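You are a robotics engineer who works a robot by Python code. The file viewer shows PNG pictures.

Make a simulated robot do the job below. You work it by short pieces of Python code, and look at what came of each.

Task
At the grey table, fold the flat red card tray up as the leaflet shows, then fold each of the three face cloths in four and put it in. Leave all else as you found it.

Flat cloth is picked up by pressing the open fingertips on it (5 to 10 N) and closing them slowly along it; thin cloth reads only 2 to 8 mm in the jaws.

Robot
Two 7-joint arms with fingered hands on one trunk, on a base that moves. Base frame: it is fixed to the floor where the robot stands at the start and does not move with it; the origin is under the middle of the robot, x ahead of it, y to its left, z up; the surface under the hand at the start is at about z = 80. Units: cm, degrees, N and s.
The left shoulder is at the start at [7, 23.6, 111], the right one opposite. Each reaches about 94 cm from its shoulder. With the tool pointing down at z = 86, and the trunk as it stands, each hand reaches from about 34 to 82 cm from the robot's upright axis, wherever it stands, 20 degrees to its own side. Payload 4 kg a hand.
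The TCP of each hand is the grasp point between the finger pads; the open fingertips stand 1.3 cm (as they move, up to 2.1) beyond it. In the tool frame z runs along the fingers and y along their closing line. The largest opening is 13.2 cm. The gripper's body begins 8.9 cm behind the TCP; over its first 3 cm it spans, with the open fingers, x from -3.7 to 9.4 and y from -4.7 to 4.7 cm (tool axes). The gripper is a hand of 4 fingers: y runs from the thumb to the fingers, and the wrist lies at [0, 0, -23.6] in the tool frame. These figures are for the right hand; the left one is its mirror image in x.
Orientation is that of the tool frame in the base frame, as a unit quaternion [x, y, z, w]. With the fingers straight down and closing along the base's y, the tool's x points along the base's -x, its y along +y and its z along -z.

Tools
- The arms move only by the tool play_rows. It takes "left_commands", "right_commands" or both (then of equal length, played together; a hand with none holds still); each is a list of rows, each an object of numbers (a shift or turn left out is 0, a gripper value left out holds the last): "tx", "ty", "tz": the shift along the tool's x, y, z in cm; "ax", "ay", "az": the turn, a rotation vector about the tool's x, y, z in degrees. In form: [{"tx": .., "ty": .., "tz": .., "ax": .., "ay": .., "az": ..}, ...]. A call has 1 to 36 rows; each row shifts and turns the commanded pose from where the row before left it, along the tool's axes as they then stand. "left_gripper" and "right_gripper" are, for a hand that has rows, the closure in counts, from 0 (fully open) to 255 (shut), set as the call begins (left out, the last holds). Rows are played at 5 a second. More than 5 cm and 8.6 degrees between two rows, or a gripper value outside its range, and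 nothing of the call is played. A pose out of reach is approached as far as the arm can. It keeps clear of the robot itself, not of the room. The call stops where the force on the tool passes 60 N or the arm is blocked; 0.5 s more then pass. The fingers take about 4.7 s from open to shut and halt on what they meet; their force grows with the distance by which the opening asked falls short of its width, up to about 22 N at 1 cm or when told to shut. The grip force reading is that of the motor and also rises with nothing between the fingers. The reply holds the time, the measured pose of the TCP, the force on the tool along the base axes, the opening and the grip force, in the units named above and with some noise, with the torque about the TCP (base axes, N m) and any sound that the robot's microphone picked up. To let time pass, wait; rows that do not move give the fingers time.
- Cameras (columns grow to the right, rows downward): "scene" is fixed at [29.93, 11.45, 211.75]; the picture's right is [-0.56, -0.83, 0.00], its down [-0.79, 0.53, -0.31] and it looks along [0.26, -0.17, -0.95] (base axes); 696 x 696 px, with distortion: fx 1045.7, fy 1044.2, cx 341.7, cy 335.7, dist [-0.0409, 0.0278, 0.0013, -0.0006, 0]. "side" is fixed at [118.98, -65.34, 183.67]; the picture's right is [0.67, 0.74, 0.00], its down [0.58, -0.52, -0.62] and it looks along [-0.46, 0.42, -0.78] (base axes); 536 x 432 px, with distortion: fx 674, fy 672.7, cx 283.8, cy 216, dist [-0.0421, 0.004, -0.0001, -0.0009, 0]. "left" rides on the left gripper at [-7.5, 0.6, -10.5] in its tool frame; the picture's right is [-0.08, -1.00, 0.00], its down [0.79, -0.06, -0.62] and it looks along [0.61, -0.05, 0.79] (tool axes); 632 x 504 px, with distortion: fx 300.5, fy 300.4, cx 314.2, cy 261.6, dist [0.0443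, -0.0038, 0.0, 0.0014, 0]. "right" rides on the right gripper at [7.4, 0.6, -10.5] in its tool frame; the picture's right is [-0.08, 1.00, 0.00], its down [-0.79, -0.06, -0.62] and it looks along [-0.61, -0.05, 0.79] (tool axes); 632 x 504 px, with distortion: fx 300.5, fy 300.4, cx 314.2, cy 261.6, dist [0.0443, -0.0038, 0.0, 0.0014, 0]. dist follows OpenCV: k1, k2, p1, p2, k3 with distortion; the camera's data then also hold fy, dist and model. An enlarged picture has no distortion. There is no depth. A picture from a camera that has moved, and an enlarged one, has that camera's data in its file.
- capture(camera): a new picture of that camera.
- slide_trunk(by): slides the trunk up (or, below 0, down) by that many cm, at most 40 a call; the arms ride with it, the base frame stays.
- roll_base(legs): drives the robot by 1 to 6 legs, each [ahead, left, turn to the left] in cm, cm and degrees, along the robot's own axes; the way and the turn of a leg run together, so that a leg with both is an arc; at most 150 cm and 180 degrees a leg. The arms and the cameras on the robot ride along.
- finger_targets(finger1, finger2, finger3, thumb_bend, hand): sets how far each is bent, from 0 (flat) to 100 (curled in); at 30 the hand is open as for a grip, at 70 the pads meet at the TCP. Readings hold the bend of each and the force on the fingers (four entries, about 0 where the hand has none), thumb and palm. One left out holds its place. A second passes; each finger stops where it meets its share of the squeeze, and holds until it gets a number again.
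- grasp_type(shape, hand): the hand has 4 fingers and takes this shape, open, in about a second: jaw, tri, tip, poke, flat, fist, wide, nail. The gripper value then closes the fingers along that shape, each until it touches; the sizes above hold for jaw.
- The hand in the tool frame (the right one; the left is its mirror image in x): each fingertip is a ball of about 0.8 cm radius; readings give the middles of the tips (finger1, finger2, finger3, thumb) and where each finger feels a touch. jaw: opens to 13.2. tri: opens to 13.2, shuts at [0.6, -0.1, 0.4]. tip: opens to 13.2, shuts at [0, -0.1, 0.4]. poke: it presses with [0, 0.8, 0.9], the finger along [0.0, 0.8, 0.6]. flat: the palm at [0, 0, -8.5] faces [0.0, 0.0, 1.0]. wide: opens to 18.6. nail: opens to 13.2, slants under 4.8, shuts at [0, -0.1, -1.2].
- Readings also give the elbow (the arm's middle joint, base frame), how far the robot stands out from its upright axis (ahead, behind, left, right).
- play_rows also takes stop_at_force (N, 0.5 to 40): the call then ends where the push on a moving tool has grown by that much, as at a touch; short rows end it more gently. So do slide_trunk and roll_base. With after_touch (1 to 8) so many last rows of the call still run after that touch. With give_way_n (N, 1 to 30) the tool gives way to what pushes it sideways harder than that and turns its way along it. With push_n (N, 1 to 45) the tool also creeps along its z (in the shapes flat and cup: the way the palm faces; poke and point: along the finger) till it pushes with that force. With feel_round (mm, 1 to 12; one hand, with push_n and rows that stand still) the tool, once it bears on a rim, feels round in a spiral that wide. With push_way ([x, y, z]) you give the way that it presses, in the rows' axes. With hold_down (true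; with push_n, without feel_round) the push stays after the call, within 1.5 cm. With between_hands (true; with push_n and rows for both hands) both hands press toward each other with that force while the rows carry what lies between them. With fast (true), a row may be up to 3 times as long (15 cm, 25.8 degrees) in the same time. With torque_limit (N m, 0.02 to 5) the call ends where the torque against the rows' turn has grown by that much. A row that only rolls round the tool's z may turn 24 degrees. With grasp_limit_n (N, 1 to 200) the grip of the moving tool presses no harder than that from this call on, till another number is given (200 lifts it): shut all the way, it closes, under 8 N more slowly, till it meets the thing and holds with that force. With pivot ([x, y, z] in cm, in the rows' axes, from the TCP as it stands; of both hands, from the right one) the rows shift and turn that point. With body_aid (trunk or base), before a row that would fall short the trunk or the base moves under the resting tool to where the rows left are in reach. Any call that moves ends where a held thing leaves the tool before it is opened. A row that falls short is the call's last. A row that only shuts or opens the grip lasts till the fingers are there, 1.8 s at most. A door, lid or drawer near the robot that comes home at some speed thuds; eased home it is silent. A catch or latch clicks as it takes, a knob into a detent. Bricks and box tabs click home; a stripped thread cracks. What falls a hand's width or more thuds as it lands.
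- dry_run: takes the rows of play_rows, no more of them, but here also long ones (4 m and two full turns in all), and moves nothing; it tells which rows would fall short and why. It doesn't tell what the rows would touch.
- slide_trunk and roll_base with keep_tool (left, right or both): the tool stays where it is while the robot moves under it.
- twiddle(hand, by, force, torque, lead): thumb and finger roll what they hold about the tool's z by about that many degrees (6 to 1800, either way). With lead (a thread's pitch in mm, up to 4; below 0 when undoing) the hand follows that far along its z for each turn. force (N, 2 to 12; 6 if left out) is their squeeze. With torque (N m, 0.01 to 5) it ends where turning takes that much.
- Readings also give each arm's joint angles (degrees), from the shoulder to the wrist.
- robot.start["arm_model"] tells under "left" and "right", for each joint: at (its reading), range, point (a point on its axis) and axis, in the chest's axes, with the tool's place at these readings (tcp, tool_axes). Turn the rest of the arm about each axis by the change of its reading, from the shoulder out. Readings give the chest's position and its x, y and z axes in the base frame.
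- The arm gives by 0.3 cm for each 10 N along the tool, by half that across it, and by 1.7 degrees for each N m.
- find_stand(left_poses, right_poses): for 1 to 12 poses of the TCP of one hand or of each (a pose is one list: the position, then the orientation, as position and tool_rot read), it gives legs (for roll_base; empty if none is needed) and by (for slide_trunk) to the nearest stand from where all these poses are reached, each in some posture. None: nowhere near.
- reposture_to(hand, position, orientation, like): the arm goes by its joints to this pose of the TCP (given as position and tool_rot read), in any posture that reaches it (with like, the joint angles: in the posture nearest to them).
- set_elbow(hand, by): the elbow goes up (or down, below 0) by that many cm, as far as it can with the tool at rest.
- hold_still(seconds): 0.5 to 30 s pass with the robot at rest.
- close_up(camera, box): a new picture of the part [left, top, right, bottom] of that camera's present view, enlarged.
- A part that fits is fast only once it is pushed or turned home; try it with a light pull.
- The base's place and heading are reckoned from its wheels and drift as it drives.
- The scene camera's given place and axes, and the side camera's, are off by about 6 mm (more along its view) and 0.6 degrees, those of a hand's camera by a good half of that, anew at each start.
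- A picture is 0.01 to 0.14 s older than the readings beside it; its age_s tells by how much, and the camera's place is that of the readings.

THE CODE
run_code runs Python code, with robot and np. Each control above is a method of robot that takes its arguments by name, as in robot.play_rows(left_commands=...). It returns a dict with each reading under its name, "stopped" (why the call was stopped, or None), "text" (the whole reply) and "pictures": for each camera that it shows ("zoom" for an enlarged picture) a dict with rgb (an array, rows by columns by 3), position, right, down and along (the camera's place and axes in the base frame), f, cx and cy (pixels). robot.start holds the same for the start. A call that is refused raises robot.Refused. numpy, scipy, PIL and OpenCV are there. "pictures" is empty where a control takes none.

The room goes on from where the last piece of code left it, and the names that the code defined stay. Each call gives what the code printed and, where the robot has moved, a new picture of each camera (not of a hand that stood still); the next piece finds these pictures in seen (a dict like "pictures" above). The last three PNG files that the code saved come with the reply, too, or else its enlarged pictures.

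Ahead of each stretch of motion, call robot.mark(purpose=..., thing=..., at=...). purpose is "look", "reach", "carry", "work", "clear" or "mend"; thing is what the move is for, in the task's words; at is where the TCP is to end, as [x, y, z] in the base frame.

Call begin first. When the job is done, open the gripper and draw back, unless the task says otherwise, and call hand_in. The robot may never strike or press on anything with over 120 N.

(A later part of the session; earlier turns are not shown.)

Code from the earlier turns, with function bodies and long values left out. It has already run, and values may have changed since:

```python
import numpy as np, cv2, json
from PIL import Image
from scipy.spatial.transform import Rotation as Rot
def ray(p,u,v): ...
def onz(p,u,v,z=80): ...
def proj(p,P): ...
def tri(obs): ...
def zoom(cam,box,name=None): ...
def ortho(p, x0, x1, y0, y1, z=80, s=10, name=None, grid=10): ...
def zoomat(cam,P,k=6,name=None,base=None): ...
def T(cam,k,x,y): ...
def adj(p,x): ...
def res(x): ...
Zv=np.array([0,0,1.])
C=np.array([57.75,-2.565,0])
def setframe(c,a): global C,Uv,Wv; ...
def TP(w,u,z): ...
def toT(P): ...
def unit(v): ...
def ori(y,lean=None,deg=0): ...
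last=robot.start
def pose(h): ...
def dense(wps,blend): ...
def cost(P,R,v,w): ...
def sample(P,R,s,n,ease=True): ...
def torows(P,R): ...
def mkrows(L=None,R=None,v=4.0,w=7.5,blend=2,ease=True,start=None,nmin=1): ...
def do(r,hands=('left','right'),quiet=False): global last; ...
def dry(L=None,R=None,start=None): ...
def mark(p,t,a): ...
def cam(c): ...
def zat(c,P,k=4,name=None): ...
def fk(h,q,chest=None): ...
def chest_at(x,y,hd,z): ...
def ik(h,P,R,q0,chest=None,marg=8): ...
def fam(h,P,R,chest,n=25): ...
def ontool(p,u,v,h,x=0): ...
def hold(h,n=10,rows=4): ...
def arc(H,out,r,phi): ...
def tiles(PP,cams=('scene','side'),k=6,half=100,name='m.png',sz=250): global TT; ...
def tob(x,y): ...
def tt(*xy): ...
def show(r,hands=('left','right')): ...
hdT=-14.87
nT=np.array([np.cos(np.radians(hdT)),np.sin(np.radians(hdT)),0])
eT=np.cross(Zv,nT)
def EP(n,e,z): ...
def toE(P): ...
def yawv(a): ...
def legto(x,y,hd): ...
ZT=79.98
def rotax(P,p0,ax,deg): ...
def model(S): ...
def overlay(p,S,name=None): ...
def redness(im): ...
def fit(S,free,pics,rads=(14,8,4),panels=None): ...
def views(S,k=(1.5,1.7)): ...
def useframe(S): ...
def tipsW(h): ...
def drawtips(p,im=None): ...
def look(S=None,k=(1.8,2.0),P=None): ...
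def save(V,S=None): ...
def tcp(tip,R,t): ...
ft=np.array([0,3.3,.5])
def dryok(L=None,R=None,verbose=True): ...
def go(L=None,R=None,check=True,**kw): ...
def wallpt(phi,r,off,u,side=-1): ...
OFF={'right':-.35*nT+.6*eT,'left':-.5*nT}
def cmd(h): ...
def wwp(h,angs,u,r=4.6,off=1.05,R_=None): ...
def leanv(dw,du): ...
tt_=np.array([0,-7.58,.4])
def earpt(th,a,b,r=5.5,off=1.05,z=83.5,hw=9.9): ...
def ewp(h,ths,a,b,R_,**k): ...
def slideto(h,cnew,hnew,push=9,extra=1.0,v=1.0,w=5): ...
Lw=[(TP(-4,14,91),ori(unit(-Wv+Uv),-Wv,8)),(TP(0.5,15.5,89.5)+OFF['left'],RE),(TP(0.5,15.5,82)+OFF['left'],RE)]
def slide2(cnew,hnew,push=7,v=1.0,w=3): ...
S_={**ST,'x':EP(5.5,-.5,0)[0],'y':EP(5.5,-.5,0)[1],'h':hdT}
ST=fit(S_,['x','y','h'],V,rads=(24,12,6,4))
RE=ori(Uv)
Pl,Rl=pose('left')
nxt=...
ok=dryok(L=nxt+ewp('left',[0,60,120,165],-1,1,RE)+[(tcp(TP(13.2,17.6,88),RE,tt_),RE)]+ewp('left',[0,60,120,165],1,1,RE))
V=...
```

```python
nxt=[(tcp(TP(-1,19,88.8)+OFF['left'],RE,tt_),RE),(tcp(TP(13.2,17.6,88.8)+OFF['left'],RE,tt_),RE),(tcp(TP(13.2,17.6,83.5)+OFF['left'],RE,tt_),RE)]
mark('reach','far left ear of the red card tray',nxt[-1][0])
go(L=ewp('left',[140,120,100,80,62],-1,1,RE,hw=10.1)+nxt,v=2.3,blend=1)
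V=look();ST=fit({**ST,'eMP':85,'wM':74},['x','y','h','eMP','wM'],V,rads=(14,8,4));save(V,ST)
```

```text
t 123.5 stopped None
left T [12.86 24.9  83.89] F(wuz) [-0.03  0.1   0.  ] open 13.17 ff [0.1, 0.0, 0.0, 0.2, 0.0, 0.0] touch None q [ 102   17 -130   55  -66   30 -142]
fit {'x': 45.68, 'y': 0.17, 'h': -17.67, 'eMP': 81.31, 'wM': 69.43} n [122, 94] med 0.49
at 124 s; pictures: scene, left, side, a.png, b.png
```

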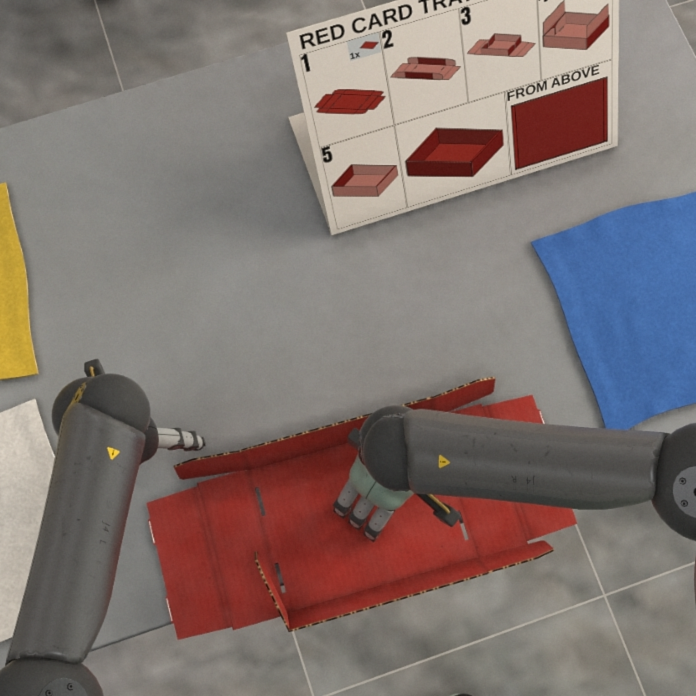

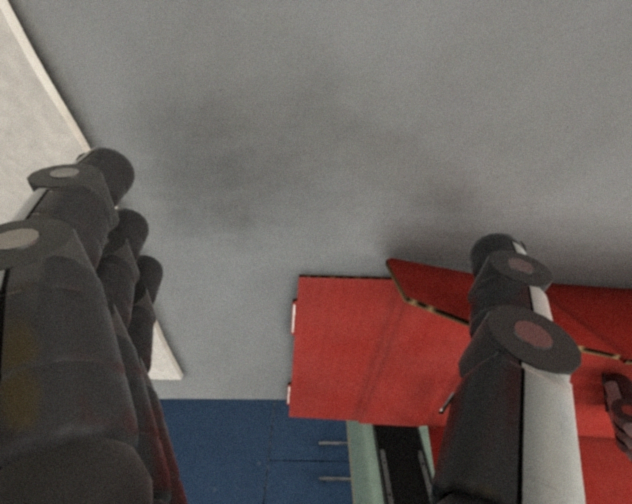

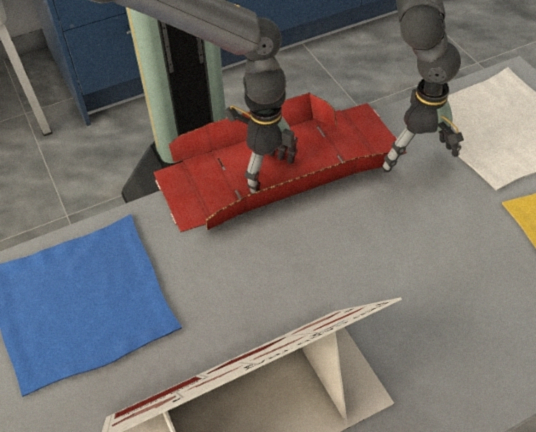

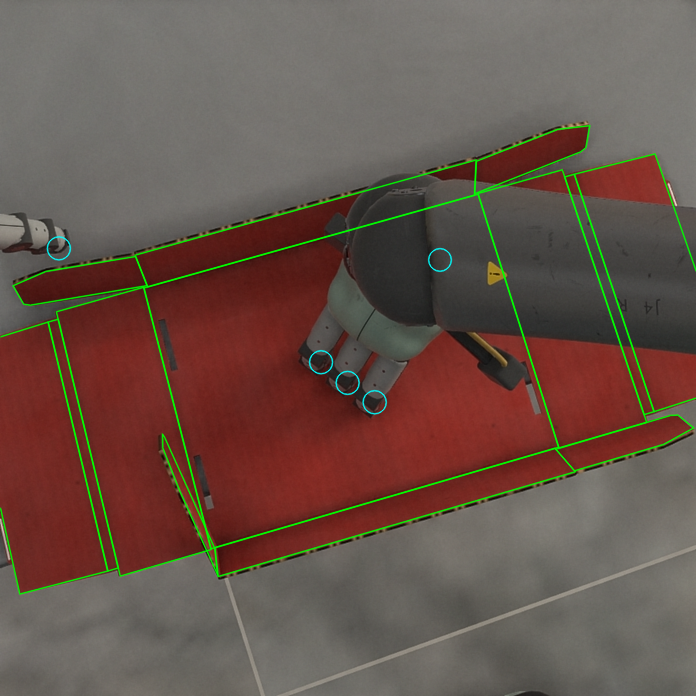

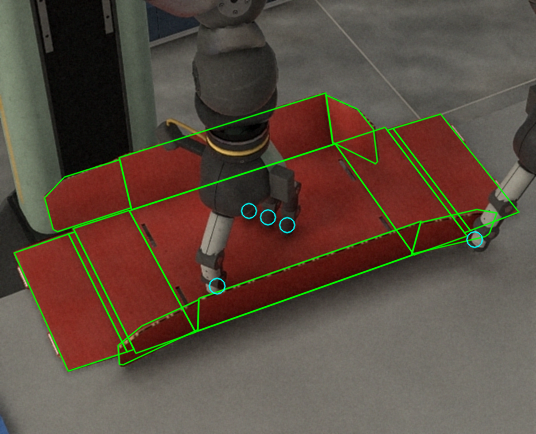

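```python
mark('work','far left ear of the red card tray',ewp('left',[160],1,1,RE)[0][0])
go(L=ewp('left',range(0,161,16),1,1,RE,hw=9.9),v=1.5,blend=.5,tail=1)
V=look();S2=fit({**ST,'ePP':155,'wP':74},['ePP','wP','wM','eMP'],V,rads=(10,6,4));Image.fromarray(overlay(V[0],S2)).save('c.png')
do(robot.hold_still(seconds=4),['left'])
mark('clear','far left ear of the red card tray',ewp('left',[62],1,1,RE)[0][0])
go(L=ewp('left',[140,120,100,80,62],1,1,RE,hw=9.9),v=1.8,blend=.5)
V=look();ST=fit({**ST,'ePP':85,'wP':77},['x','y','h','ePP','wP','eMP','wM'],V,rads=(14,8,4));save(V,ST)
```

```text
t 127.1 stopped None
left T [ 6.58 14.51 83.91] F(wuz) [-1.04  0.61 -0.1 ] open 13.09 ff [0.1, 0.1, 0.1, 0.1, 0.5, 0.1] touch [None, None, None, [-0.53, -8.5, 1.04]] q [ 104   17 -120   76  -68   19 -124]
fit {'ePP': 164.23, 'wP': 75.46, 'wM': 69.46, 'eMP': 81.57} n [112, 72] med 0.5
t 131.1 stopped None
left T [ 6.58 14.51 83.9 ] F(wuz) [-0.98  0.42 -0.3 ] open 13.04 ff [0.1, 0.0, 0.0, 0.1, 0.4, 0.0] touch [None, None, None, [-0.61, -8.44, 1.11]] q [ 104   17 -120   76  -68   19 -124]
t 133.2 stopped None
left T [ 5.13 23.02 83.89] F(wuz) [ 0.1   0.03 -0.1 ] open 13.14 ff [0.0, 0.0, 0.1, 0.2, 0.1, 0.0] touch None q [ 106   28 -124   82  -66   18 -129]
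fit {'x': 45.68, 'y': 0.16, 'h': -17.69, 'ePP': 248.94, 'wP': 75.35, 'eMP': 81.34, 'wM': 69.47} n [134, 94] med 0.5
at 133 s; pictures: scene, left, side, c.png, a.png, b.png
```

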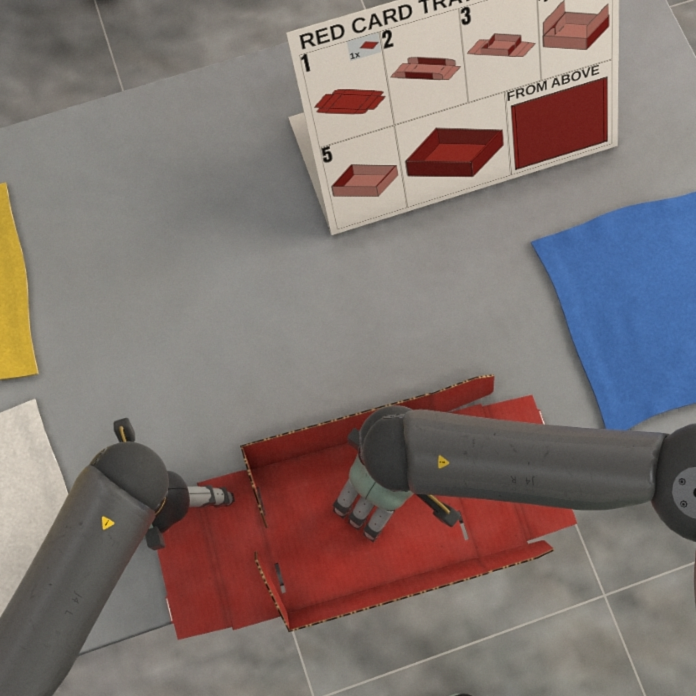

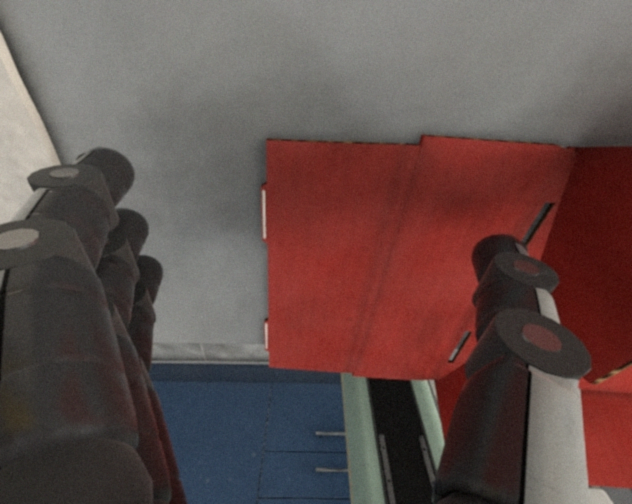

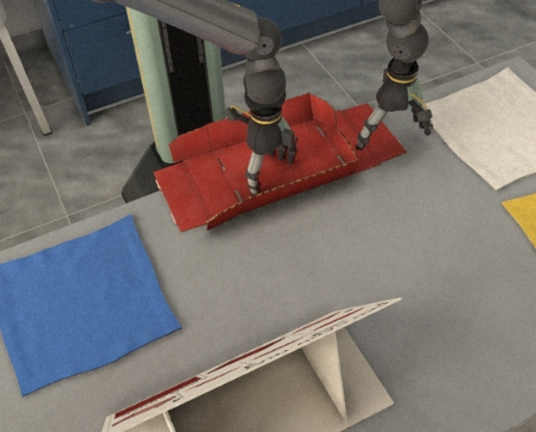

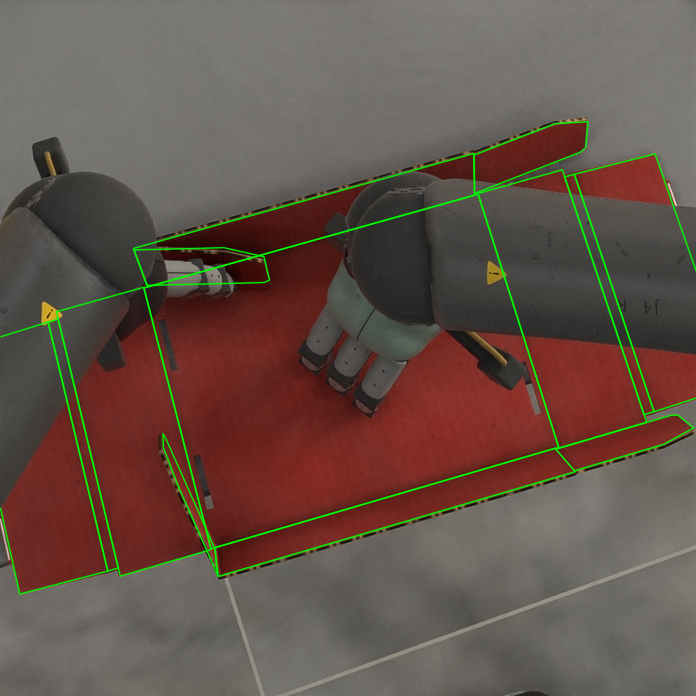

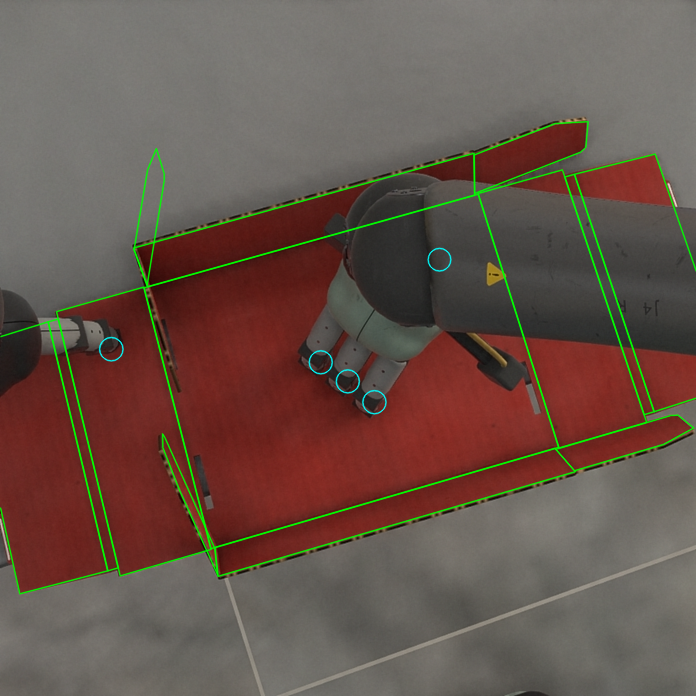

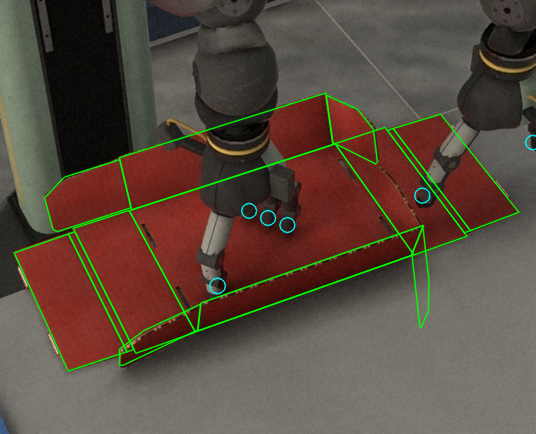

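```python
ST['ePP']=86
pz=zat('scene',TP(0,12,84),4);pz2=zat('side',TP(0,12,84),4)
for a in (80,85,90,95):
    m=model({**ST,'ePP':a})['ePP'];print(a,proj(pz,m[3]),proj(pz2,m[3]))
Image.fromarray(overlay(pz,ST)).save('a.png');Image.fromarray(overlay(pz2,ST)).save('b.png')
```

```text
80 [[272.18 286.6 ]] [[319.95 202.79]]
85 [[297.47 282.63]] [[306.24 205.54]]
90 [[322.45 276.61]] [[292.96 209.35]]
95 [[346.93 268.59]] [[280.2 214.2]]
at 133 s; pictures: a.png, b.png
```

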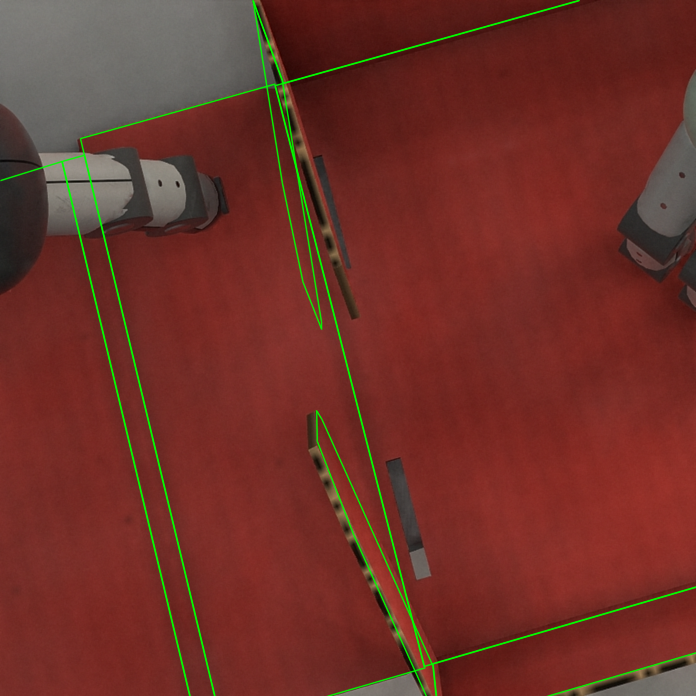

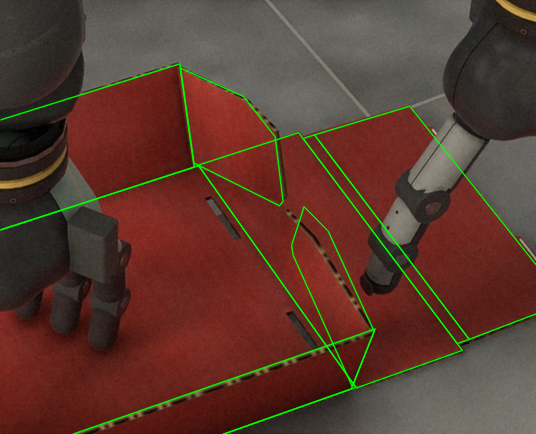

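```python
ST['ePP']=92;useframe(ST)
RR=ori(-Uv)
Pr,Rr=pose('right');Pl,Rl=pose('left')
mark('clear','red card tray',Pr+Zv*8)
go(L=[(Pl+Zv*6,Rl)],R=[(Pr+Zv*8,Rr)],v=3,start={'right':cmd('right')},quiet=True)
Rw=[(TP(-5,-15,90),ori(-Wv)),(tcp(TP(-13.6,-17.6,89.3)+OFF['right'],RR,tt_),RR),(tcp(TP(-13.4,-17.6,83.5)+OFF['right'],RR,tt_),RR)]
Lw=[(TP(0.8,2.3,90)+OFF['left'],RE),(TP(0.8,2.3,82)+OFF['left'],RE)]
ok=dryok(L=Lw,R=Rw+ewp('right',[0,60,120,165],-1,-1,RR)+[(tcp(TP(13.2,-17.6,88),RR,tt_),RR)]+ewp('right',[0,60,120,165],1,-1,RR));print(ok)
if ok:
    mark('reach','near right ear of the red card tray',Rw[-1][0])
    go(L=Lw,R=Rw,v=2.5,w=8,right_gripper=0,quiet=True)
    go(L=[(TP(0.8,2.3,81.1)+OFF['left'],RE)],v=.35,ease=False,push_n=20,hold_down=True,tail=3)
    V=look();ST=fit(ST,['x','y','h','wM','wP'],V,rads=(6,4));useframe(ST);save(V,ST);Image.fromarray(overlay(cam('right'),ST)).save('c.png')
```

```text
True
t 142.4 stopped None
left T [ 0.49  1.92 81.19] F(wuz) [-1.14  2.58 20.6 ] open 13.18 ff [4.4, 3.6, 2.8, 0.1, 10.0, 0.0] touch [[-2.36, 7.49, 1.06], [-0.04, 7.51, 1.12], [2.26, 7.46, 1.16], [0.0, -7.66, 1.08]] q [ 102    6 -118   84  -65   14 -105]
fit {'x': 45.7, 'y': 0.16, 'h': -17.72, 'wM': 69.19, 'wP': 75.58} n [132, 133] med 0.51
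at 142 s; pictures: scene, right, left, side, a.png, b.png, c.png
```

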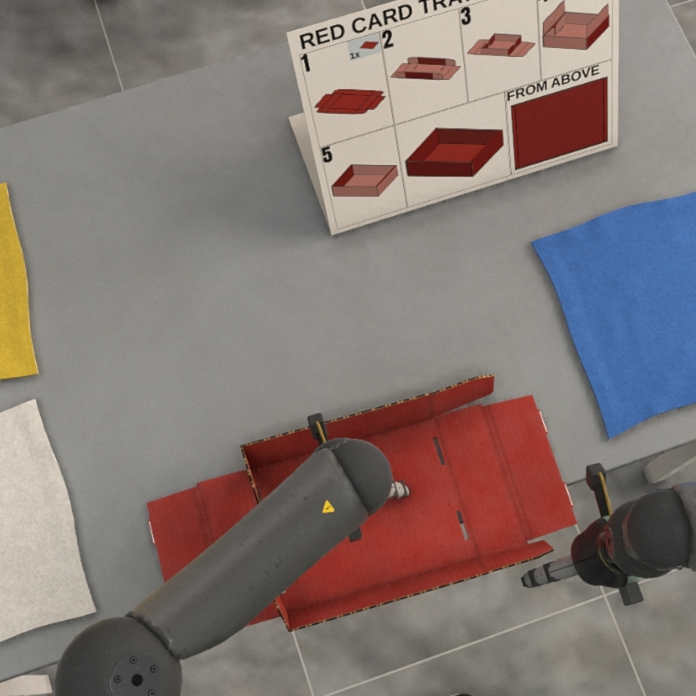

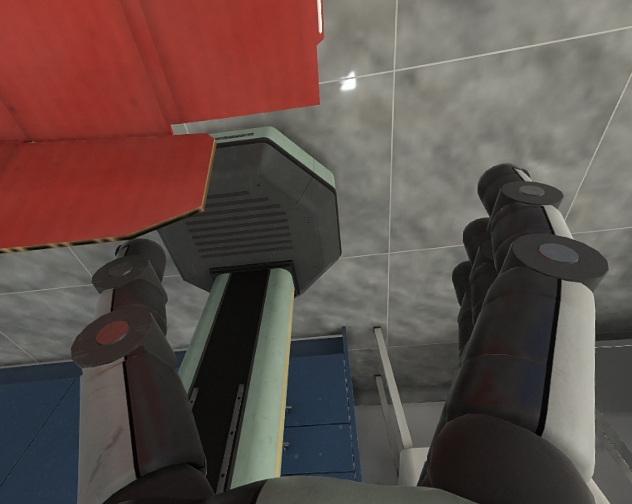

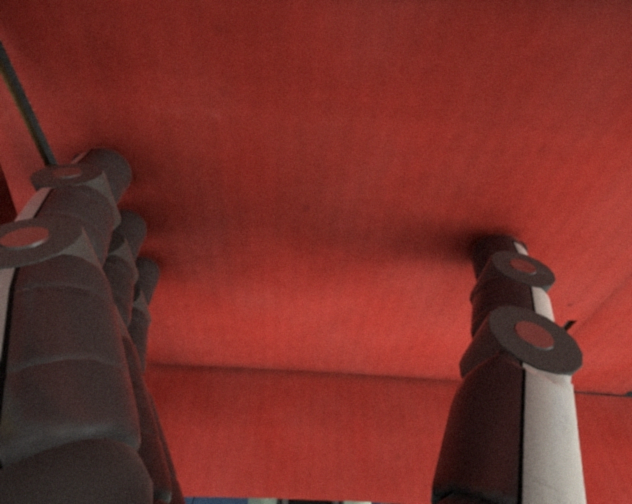

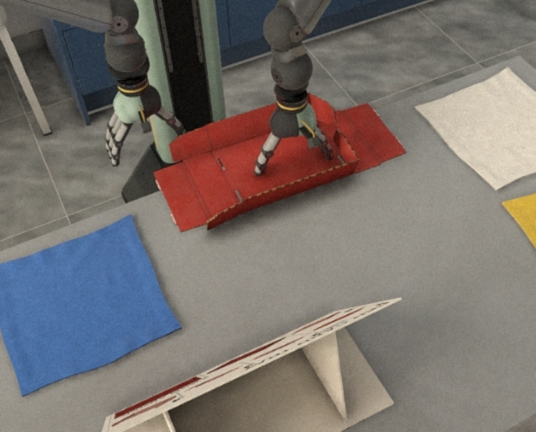

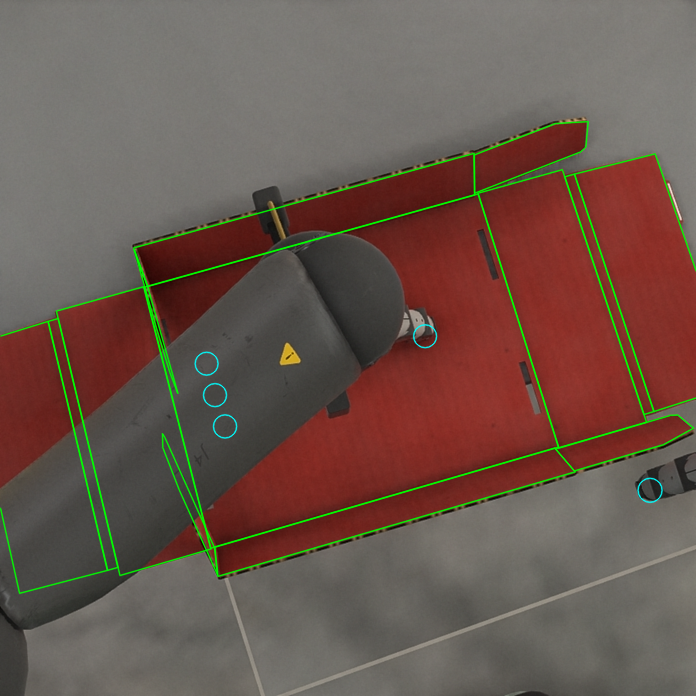

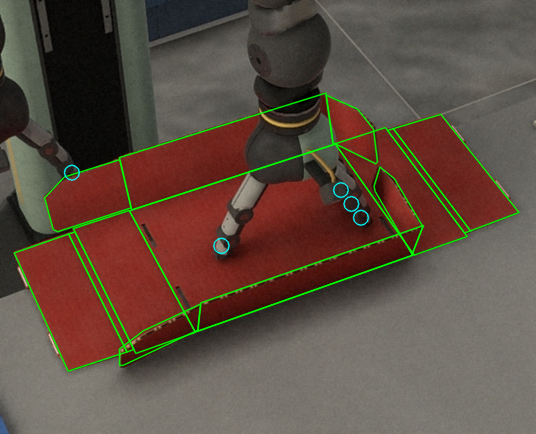

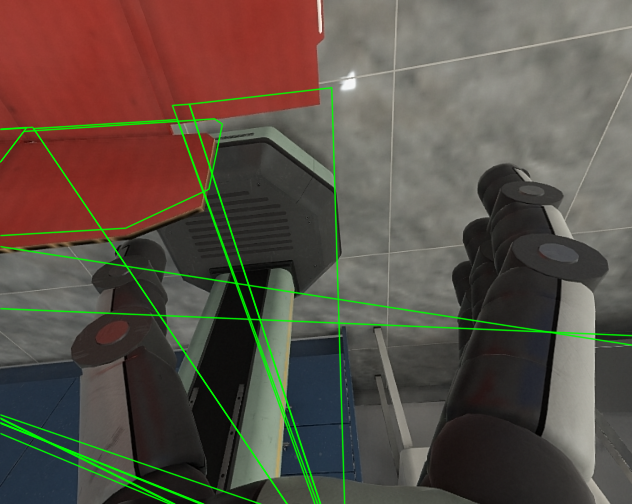

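```python
OFF['right']=-.5*nT+.5*eT
mark('work','near right ear of the red card tray',ewp('right',[160],-1,-1,RR)[0][0])
go(R=ewp('right',range(0,161,16),-1,-1,RR,hw=10.3),v=1.5,blend=.5,tail=10)
V=look();S2=fit({**ST,'eMM':158},['eMM','wM'],V,rads=(10,6,4));Image.fromarray(overlay(V[0],S2)).save('c.png')
nxt=[(tcp(TP(-1,-19,88.8)+OFF['right'],RR,tt_),RR),(tcp(TP(13.3,-17.6,88.8)+OFF['right'],RR,tt_),RR),(tcp(TP(13.3,-17.6,83.5)+OFF['right'],RR,tt_),RR)]
mark('reach','far right ear of the red card tray',nxt[-1][0])
go(R=ewp('right',[140,120,100,80,62],-1,-1,RR,hw=10.3)+nxt,v=2.3,blend=1,quiet=True)
mark('work','far right ear of the red card tray',ewp('right',[156],1,-1,RR)[0][0])
go(R=ewp('right',np.linspace(0,156,11),1,-1,RR,hw=9.9),v=1.5,blend=.5,tail=10)
mark('clear','far right ear of the red card tray',ewp('right',[62],1,-1,RR)[0][0])
go(R=ewp('right',[140,120,100,80,62],1,-1,RR,hw=9.9),v=1.8,blend=.5)
ST.update(eMM=86,ePM=86)
V=look();ST=fit(ST,['x','y','h','wP','wM'],V,rads=(6,4));useframe(ST)
pz=zat('scene',TP(0,-12,84),4);pz2=zat('side',TP(0,-12,84),4)
Image.fromarray(overlay(pz,ST)).save('a.png');Image.fromarray(overlay(pz2,ST)).save('b.png')
```

```text
t 148.0 stopped None
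right T [ -7.95 -14.45  83.82] F(wuz) [0.19 0.06 0.1 ] open 13.2 ff [0.0, 0.1, 0.1, 0.1, 0.4, 0.0] touch [None, None, None, [-0.61, -8.47, 0.99]] q [ 110   30 -120  116  -65    7  -94]
fit {'eMM': 161.11, 'wM': 69.36} n [120, 121] med 0.5
t 157.0 stopped None
right T [  6.11 -14.62  83.97] F(wuz) [-0.67 -0.21  0.  ] open 13.2 ff [0.0, 0.1, 0.0, 0.1, 0.6, 0.0] touch [None, None, None, [0.6, -8.66, 0.87]] q [ 104   22 -119   82  -68   16 -117]
t 159.1 stopped None
right T [  4.94 -22.76  83.91] F(wuz) [-0.65  1.05  0.  ] open 13.2 ff [0.0, 0.0, 0.0, 0.0, 0.0, 0.1] touch None q [ 107   33 -123   90  -66   14 -122]
fit {'x': 45.7, 'y': 0.16, 'h': -17.71, 'wP': 76.54, 'wM': 69.24} n [92, 127] med 0.46
at 159 s; pictures: scene, right, side, c.png, a.png, b.png
```

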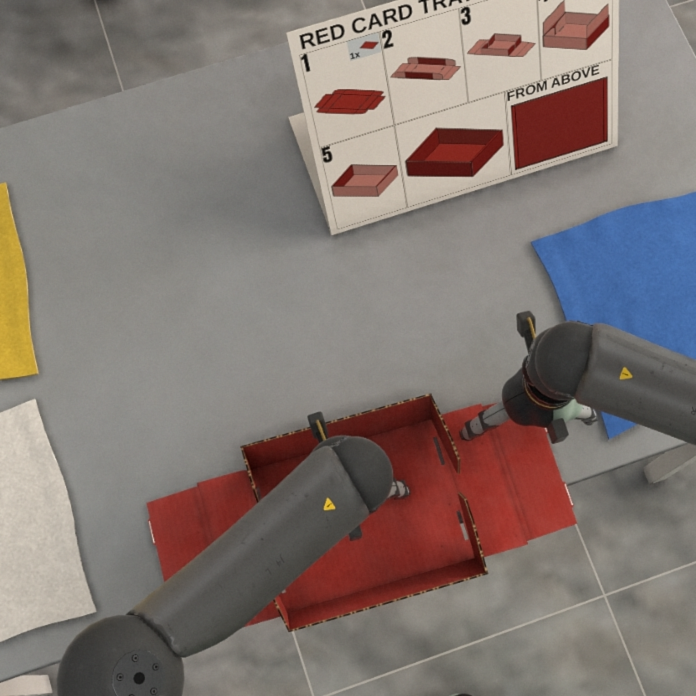

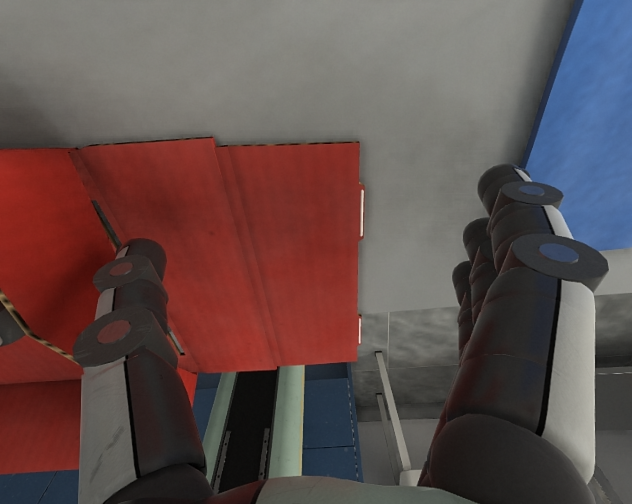

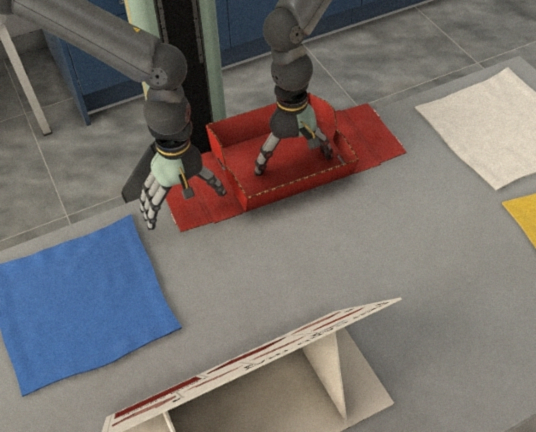

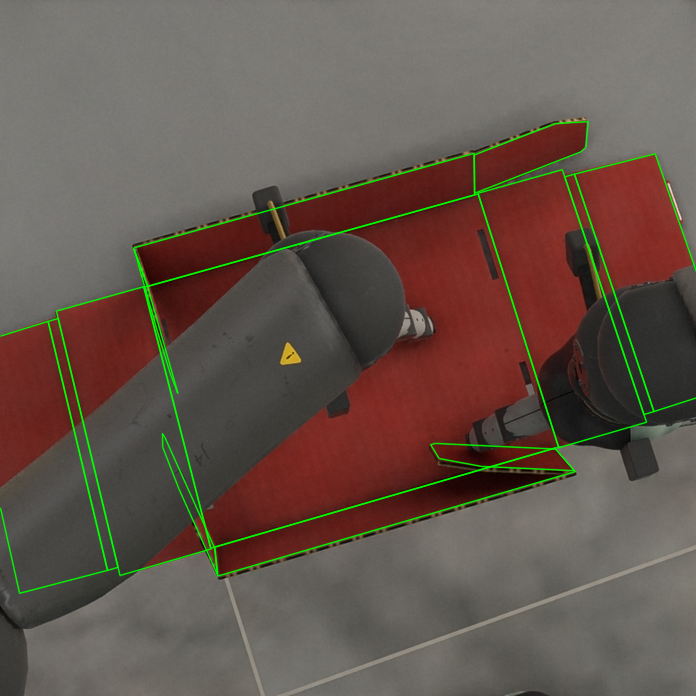

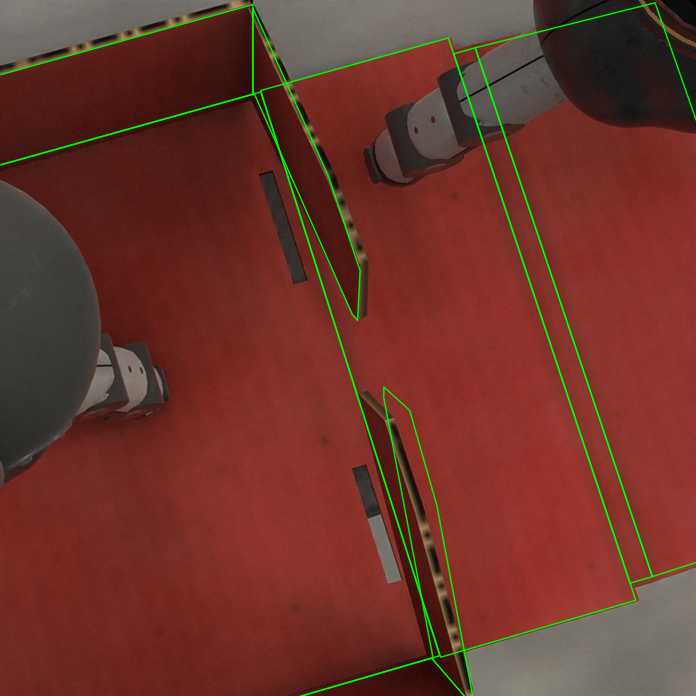

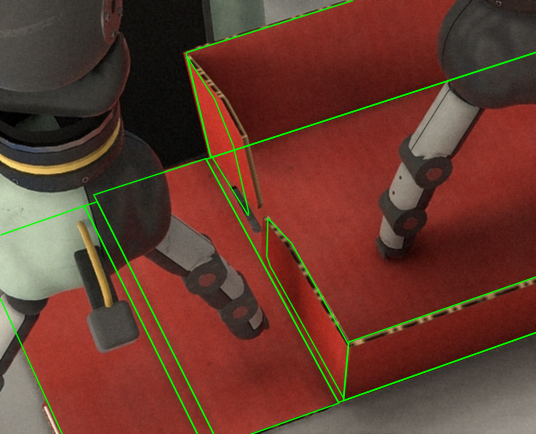

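```python
ST.update(eMM=91,ePM=86)
RN=ori(-Uv,-Uv,30);RN0=ori(-Uv,-Uv,14)
Rw=[(tcp(TP(-3,-29,85)+OFF['right'],RN0,ft),RN0),(tcp(TP(-7.9,-28.3,83)+OFF['right'],RN,ft),RN),(tcp(TP(-7.9,-27.8,78.6)+OFF['right'],RN,ft),RN)]
def endpt(phi,b,w,r=11.5,off=1.05):
    a=np.radians(phi);return TP(w,b*(12.4+r*np.cos(a)+off*np.sin(a)),ZT+r*np.sin(a)-off*np.cos(a))
def nwp(h,angs,b,R_,w0,w1=-.5,**k):
    return [(tcp(endpt(a,b,np.interp(a,[22,75],[w0,w1]),**k)+OFF[h],R_,ft),R_) for a in angs]
ok=dryok(R=Rw+nwp('right',[0,30,60,100],-1,RN,-7.9));print(ok)
if ok:
    mark('reach','right end flap of the red card tray',Rw[-1][0])
    go(R=Rw,v=1.5,w=4,blend=1.5,right_gripper=158)
    print([toT(t) for t in tipsW('right')])
    V=look(P=TP(0,-15,82));save(V,ST)
```

```text
True
t 162.8 stopped None
right T [ -8.38 -24.73  80.65] F(wuz) [0.76 0.24 0.2 ] open 4.99 ff [0.0, 0.0, 0.1, 0.0, 0.0, 0.0] touch None q [ 102   69 -124  115  -46   16 -131]
[array([ -6.08, -27.39,  78.6 ]), array([ -8.41, -27.29,  78.56]), array([-10.69, -27.33,  78.58]), array([ -8.35, -21.48,  82.02])]
at 163 s; pictures: scene, right, side, a.png, b.png
```

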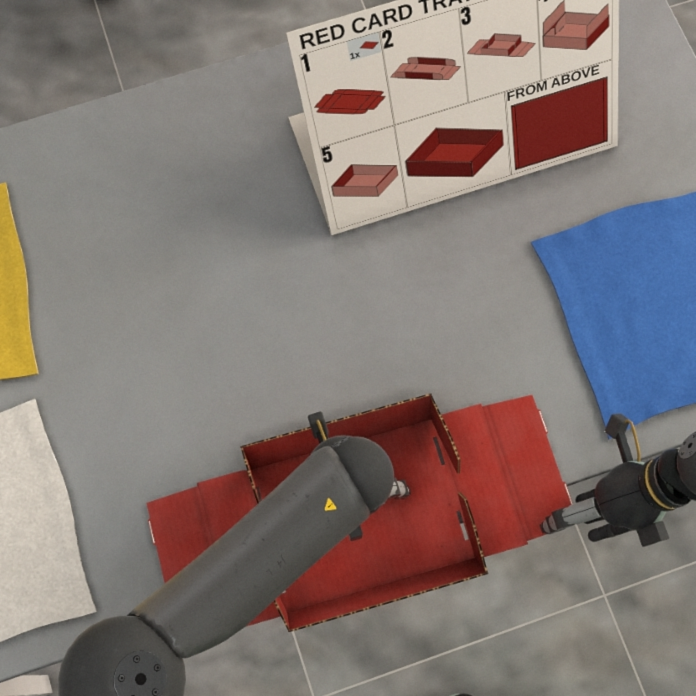

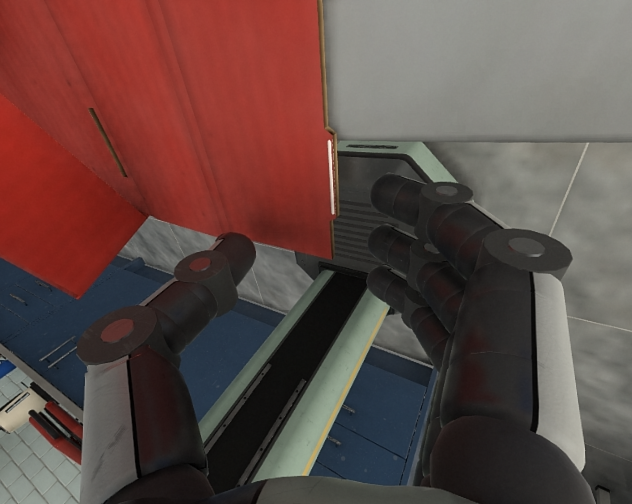

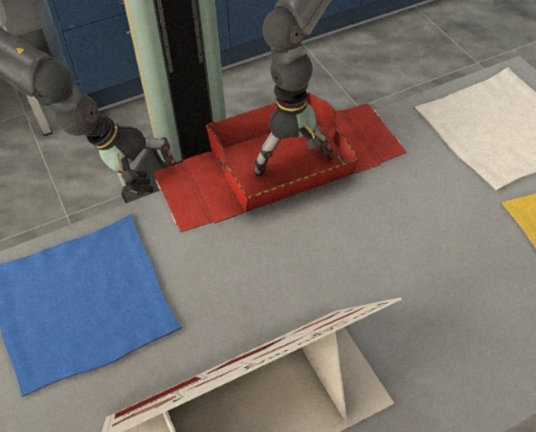

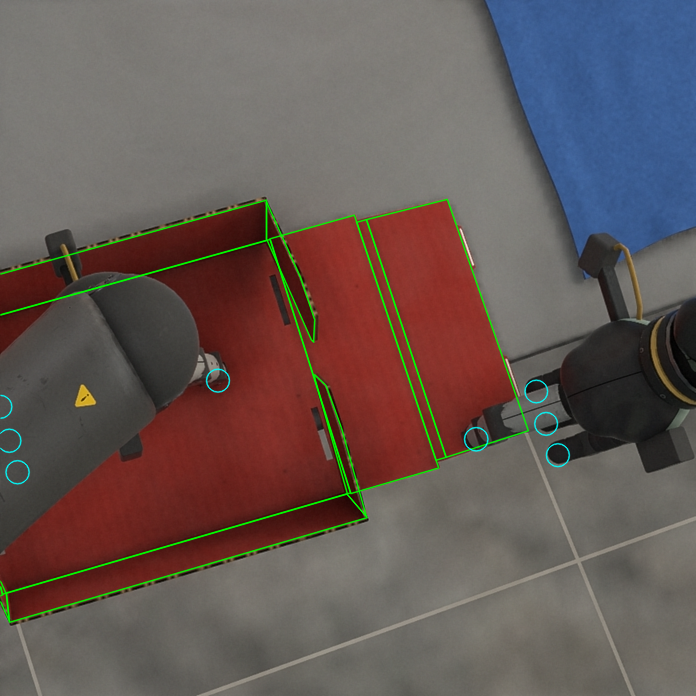

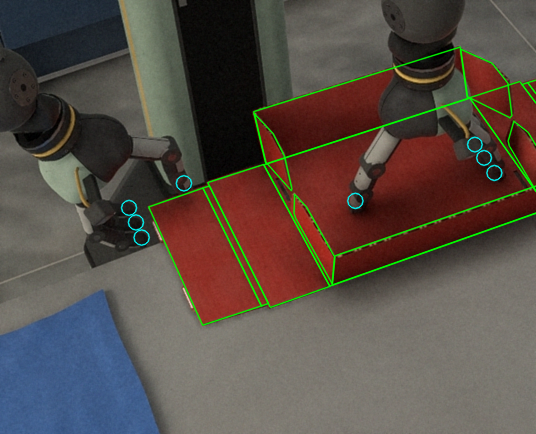

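```python
wp=[(tcp(TP(-7.9,-25,78.4)+OFF['right'],RN,ft),RN)]+nwp('right',[2,12,22,35,48,60,72,84,95],-1,RN,-7.9,r=11)
mark('work','right end wall of the red card tray',wp[-1][0])
go(R=wp,v=1.4,blend=.8,tail=3)
show(last,['left'])
V=look(P=TP(0,-8,84),k=(2.4,2.8));S2=fit({**ST,'nM':88,'rM':5,'iM':3},['x','y','h','nM','rM','wM','wP'],V,rads=(12,8,4));save(V,S2)
```

```text
t 167.5 stopped None
right T [-1.15 -9.43 93.21] F(wuz) [ 1.25 -0.96  0.2 ] open 5.02 ff [0.8, 0.2, 0.3, 0.0, 0.0, 0.0] touch [[2.28, 2.81, 1.04], None, [-2.32, 2.71, 0.96], None] q [ 109   46 -111  108  -50   21 -108]
t 167.5 stopped None
left T [ 0.5   1.87 81.17] F(wuz) [-1.34  1.25 19.7 ] open 13.07 ff [5.0, 2.2, 3.7, 0.1, 9.0, 0.0] touch [[-2.34, 7.37, 1.23], [0.05, 7.39, 1.06], [2.3, 7.4, 1.11], [0.03, -7.71, 0.97]] q [ 102    6 -118   83  -65   14 -105]
fit {'x': 45.65, 'y': -0.06, 'h': -17.69, 'nM': 90.94, 'rM': 7.91, 'wM': 68.79, 'wP': 76.61} n [78, 42] med 0.3
at 168 s; pictures: scene, right, side, a.png, b.png
```

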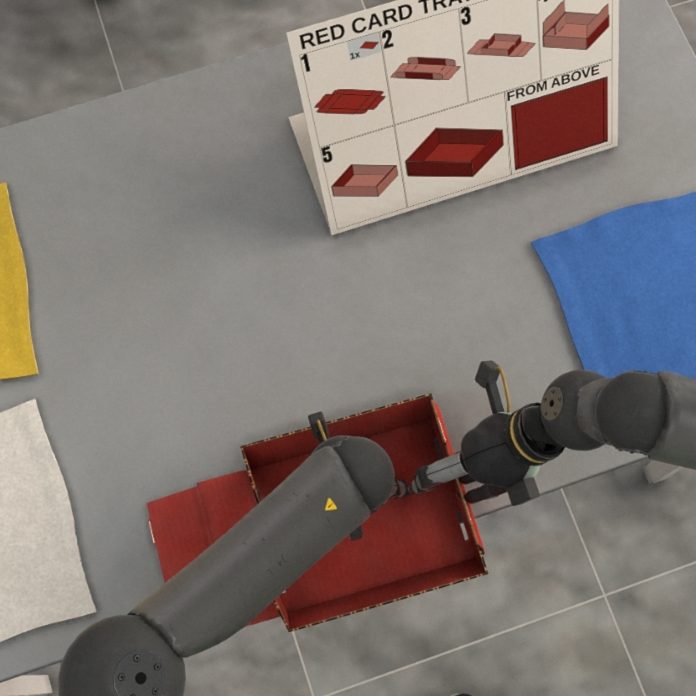

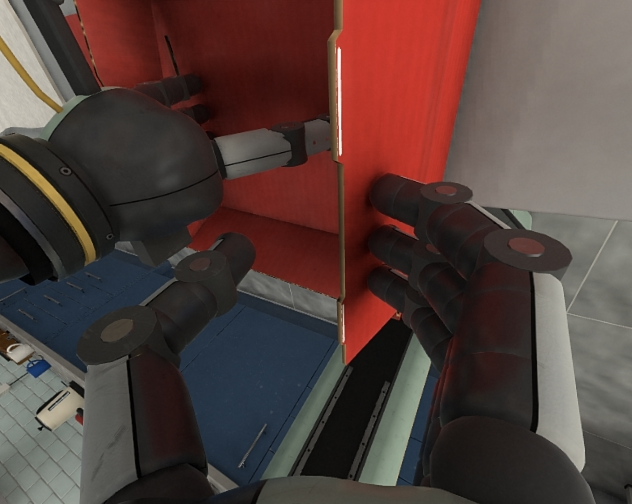

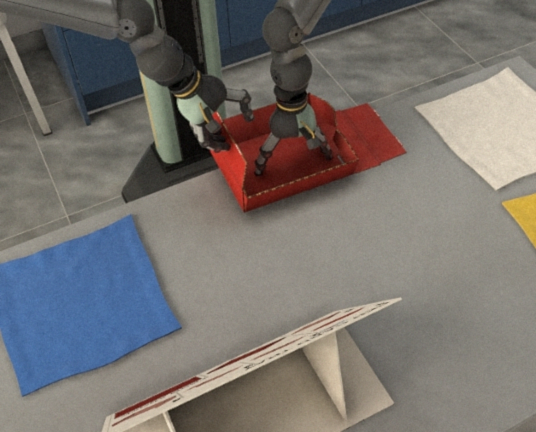

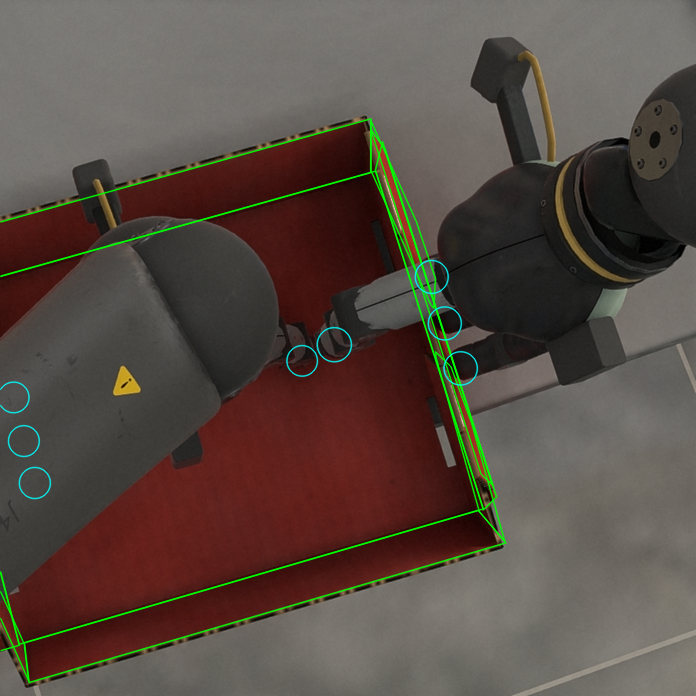

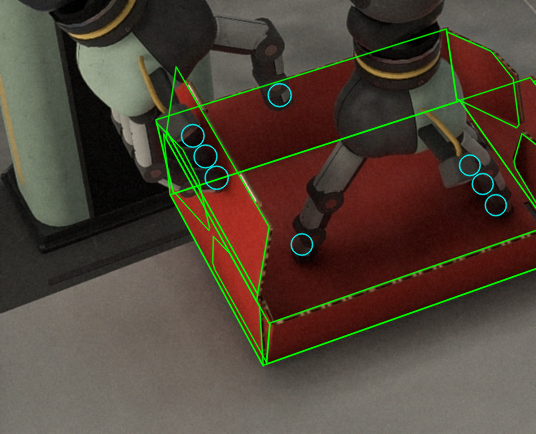

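```python
ST.update(x=S2['x'],y=S2['y'],nM=50,rM=3,iM=0);useframe(ST)
back=nwp('right',[80,65,50,42],-1,RN,-.5,r=11)
mark('clear','right end wall of the red card tray',back[-1][0])
go(R=back+[(back[-1][0]+Zv*5-Uv*1,RN0)],v=2,blend=1,quiet=True)
V=look(k=(2,2.2));ST=fit(ST,['x','y','h','nM','rM'],V,rads=(20,10,4));useframe(ST);save(V,ST);print(toT(pose('right')[0]),[toT(t) for t in tipsW('right')])
```

```text
fit {'x': 45.72, 'y': 0.2, 'h': -17.68, 'nM': 41.59, 'rM': 5.05} n [72, 98] med 0.44
[ -1.09 -19.4   93.61] [array([  1.24, -22.51,  92.38]), array([ -1.09, -22.48,  92.28]), array([ -3.37, -22.49,  92.32]), array([ -1.09, -15.9 ,  94.04])]
at 170 s; pictures: scene, right, side, a.png, b.png
```

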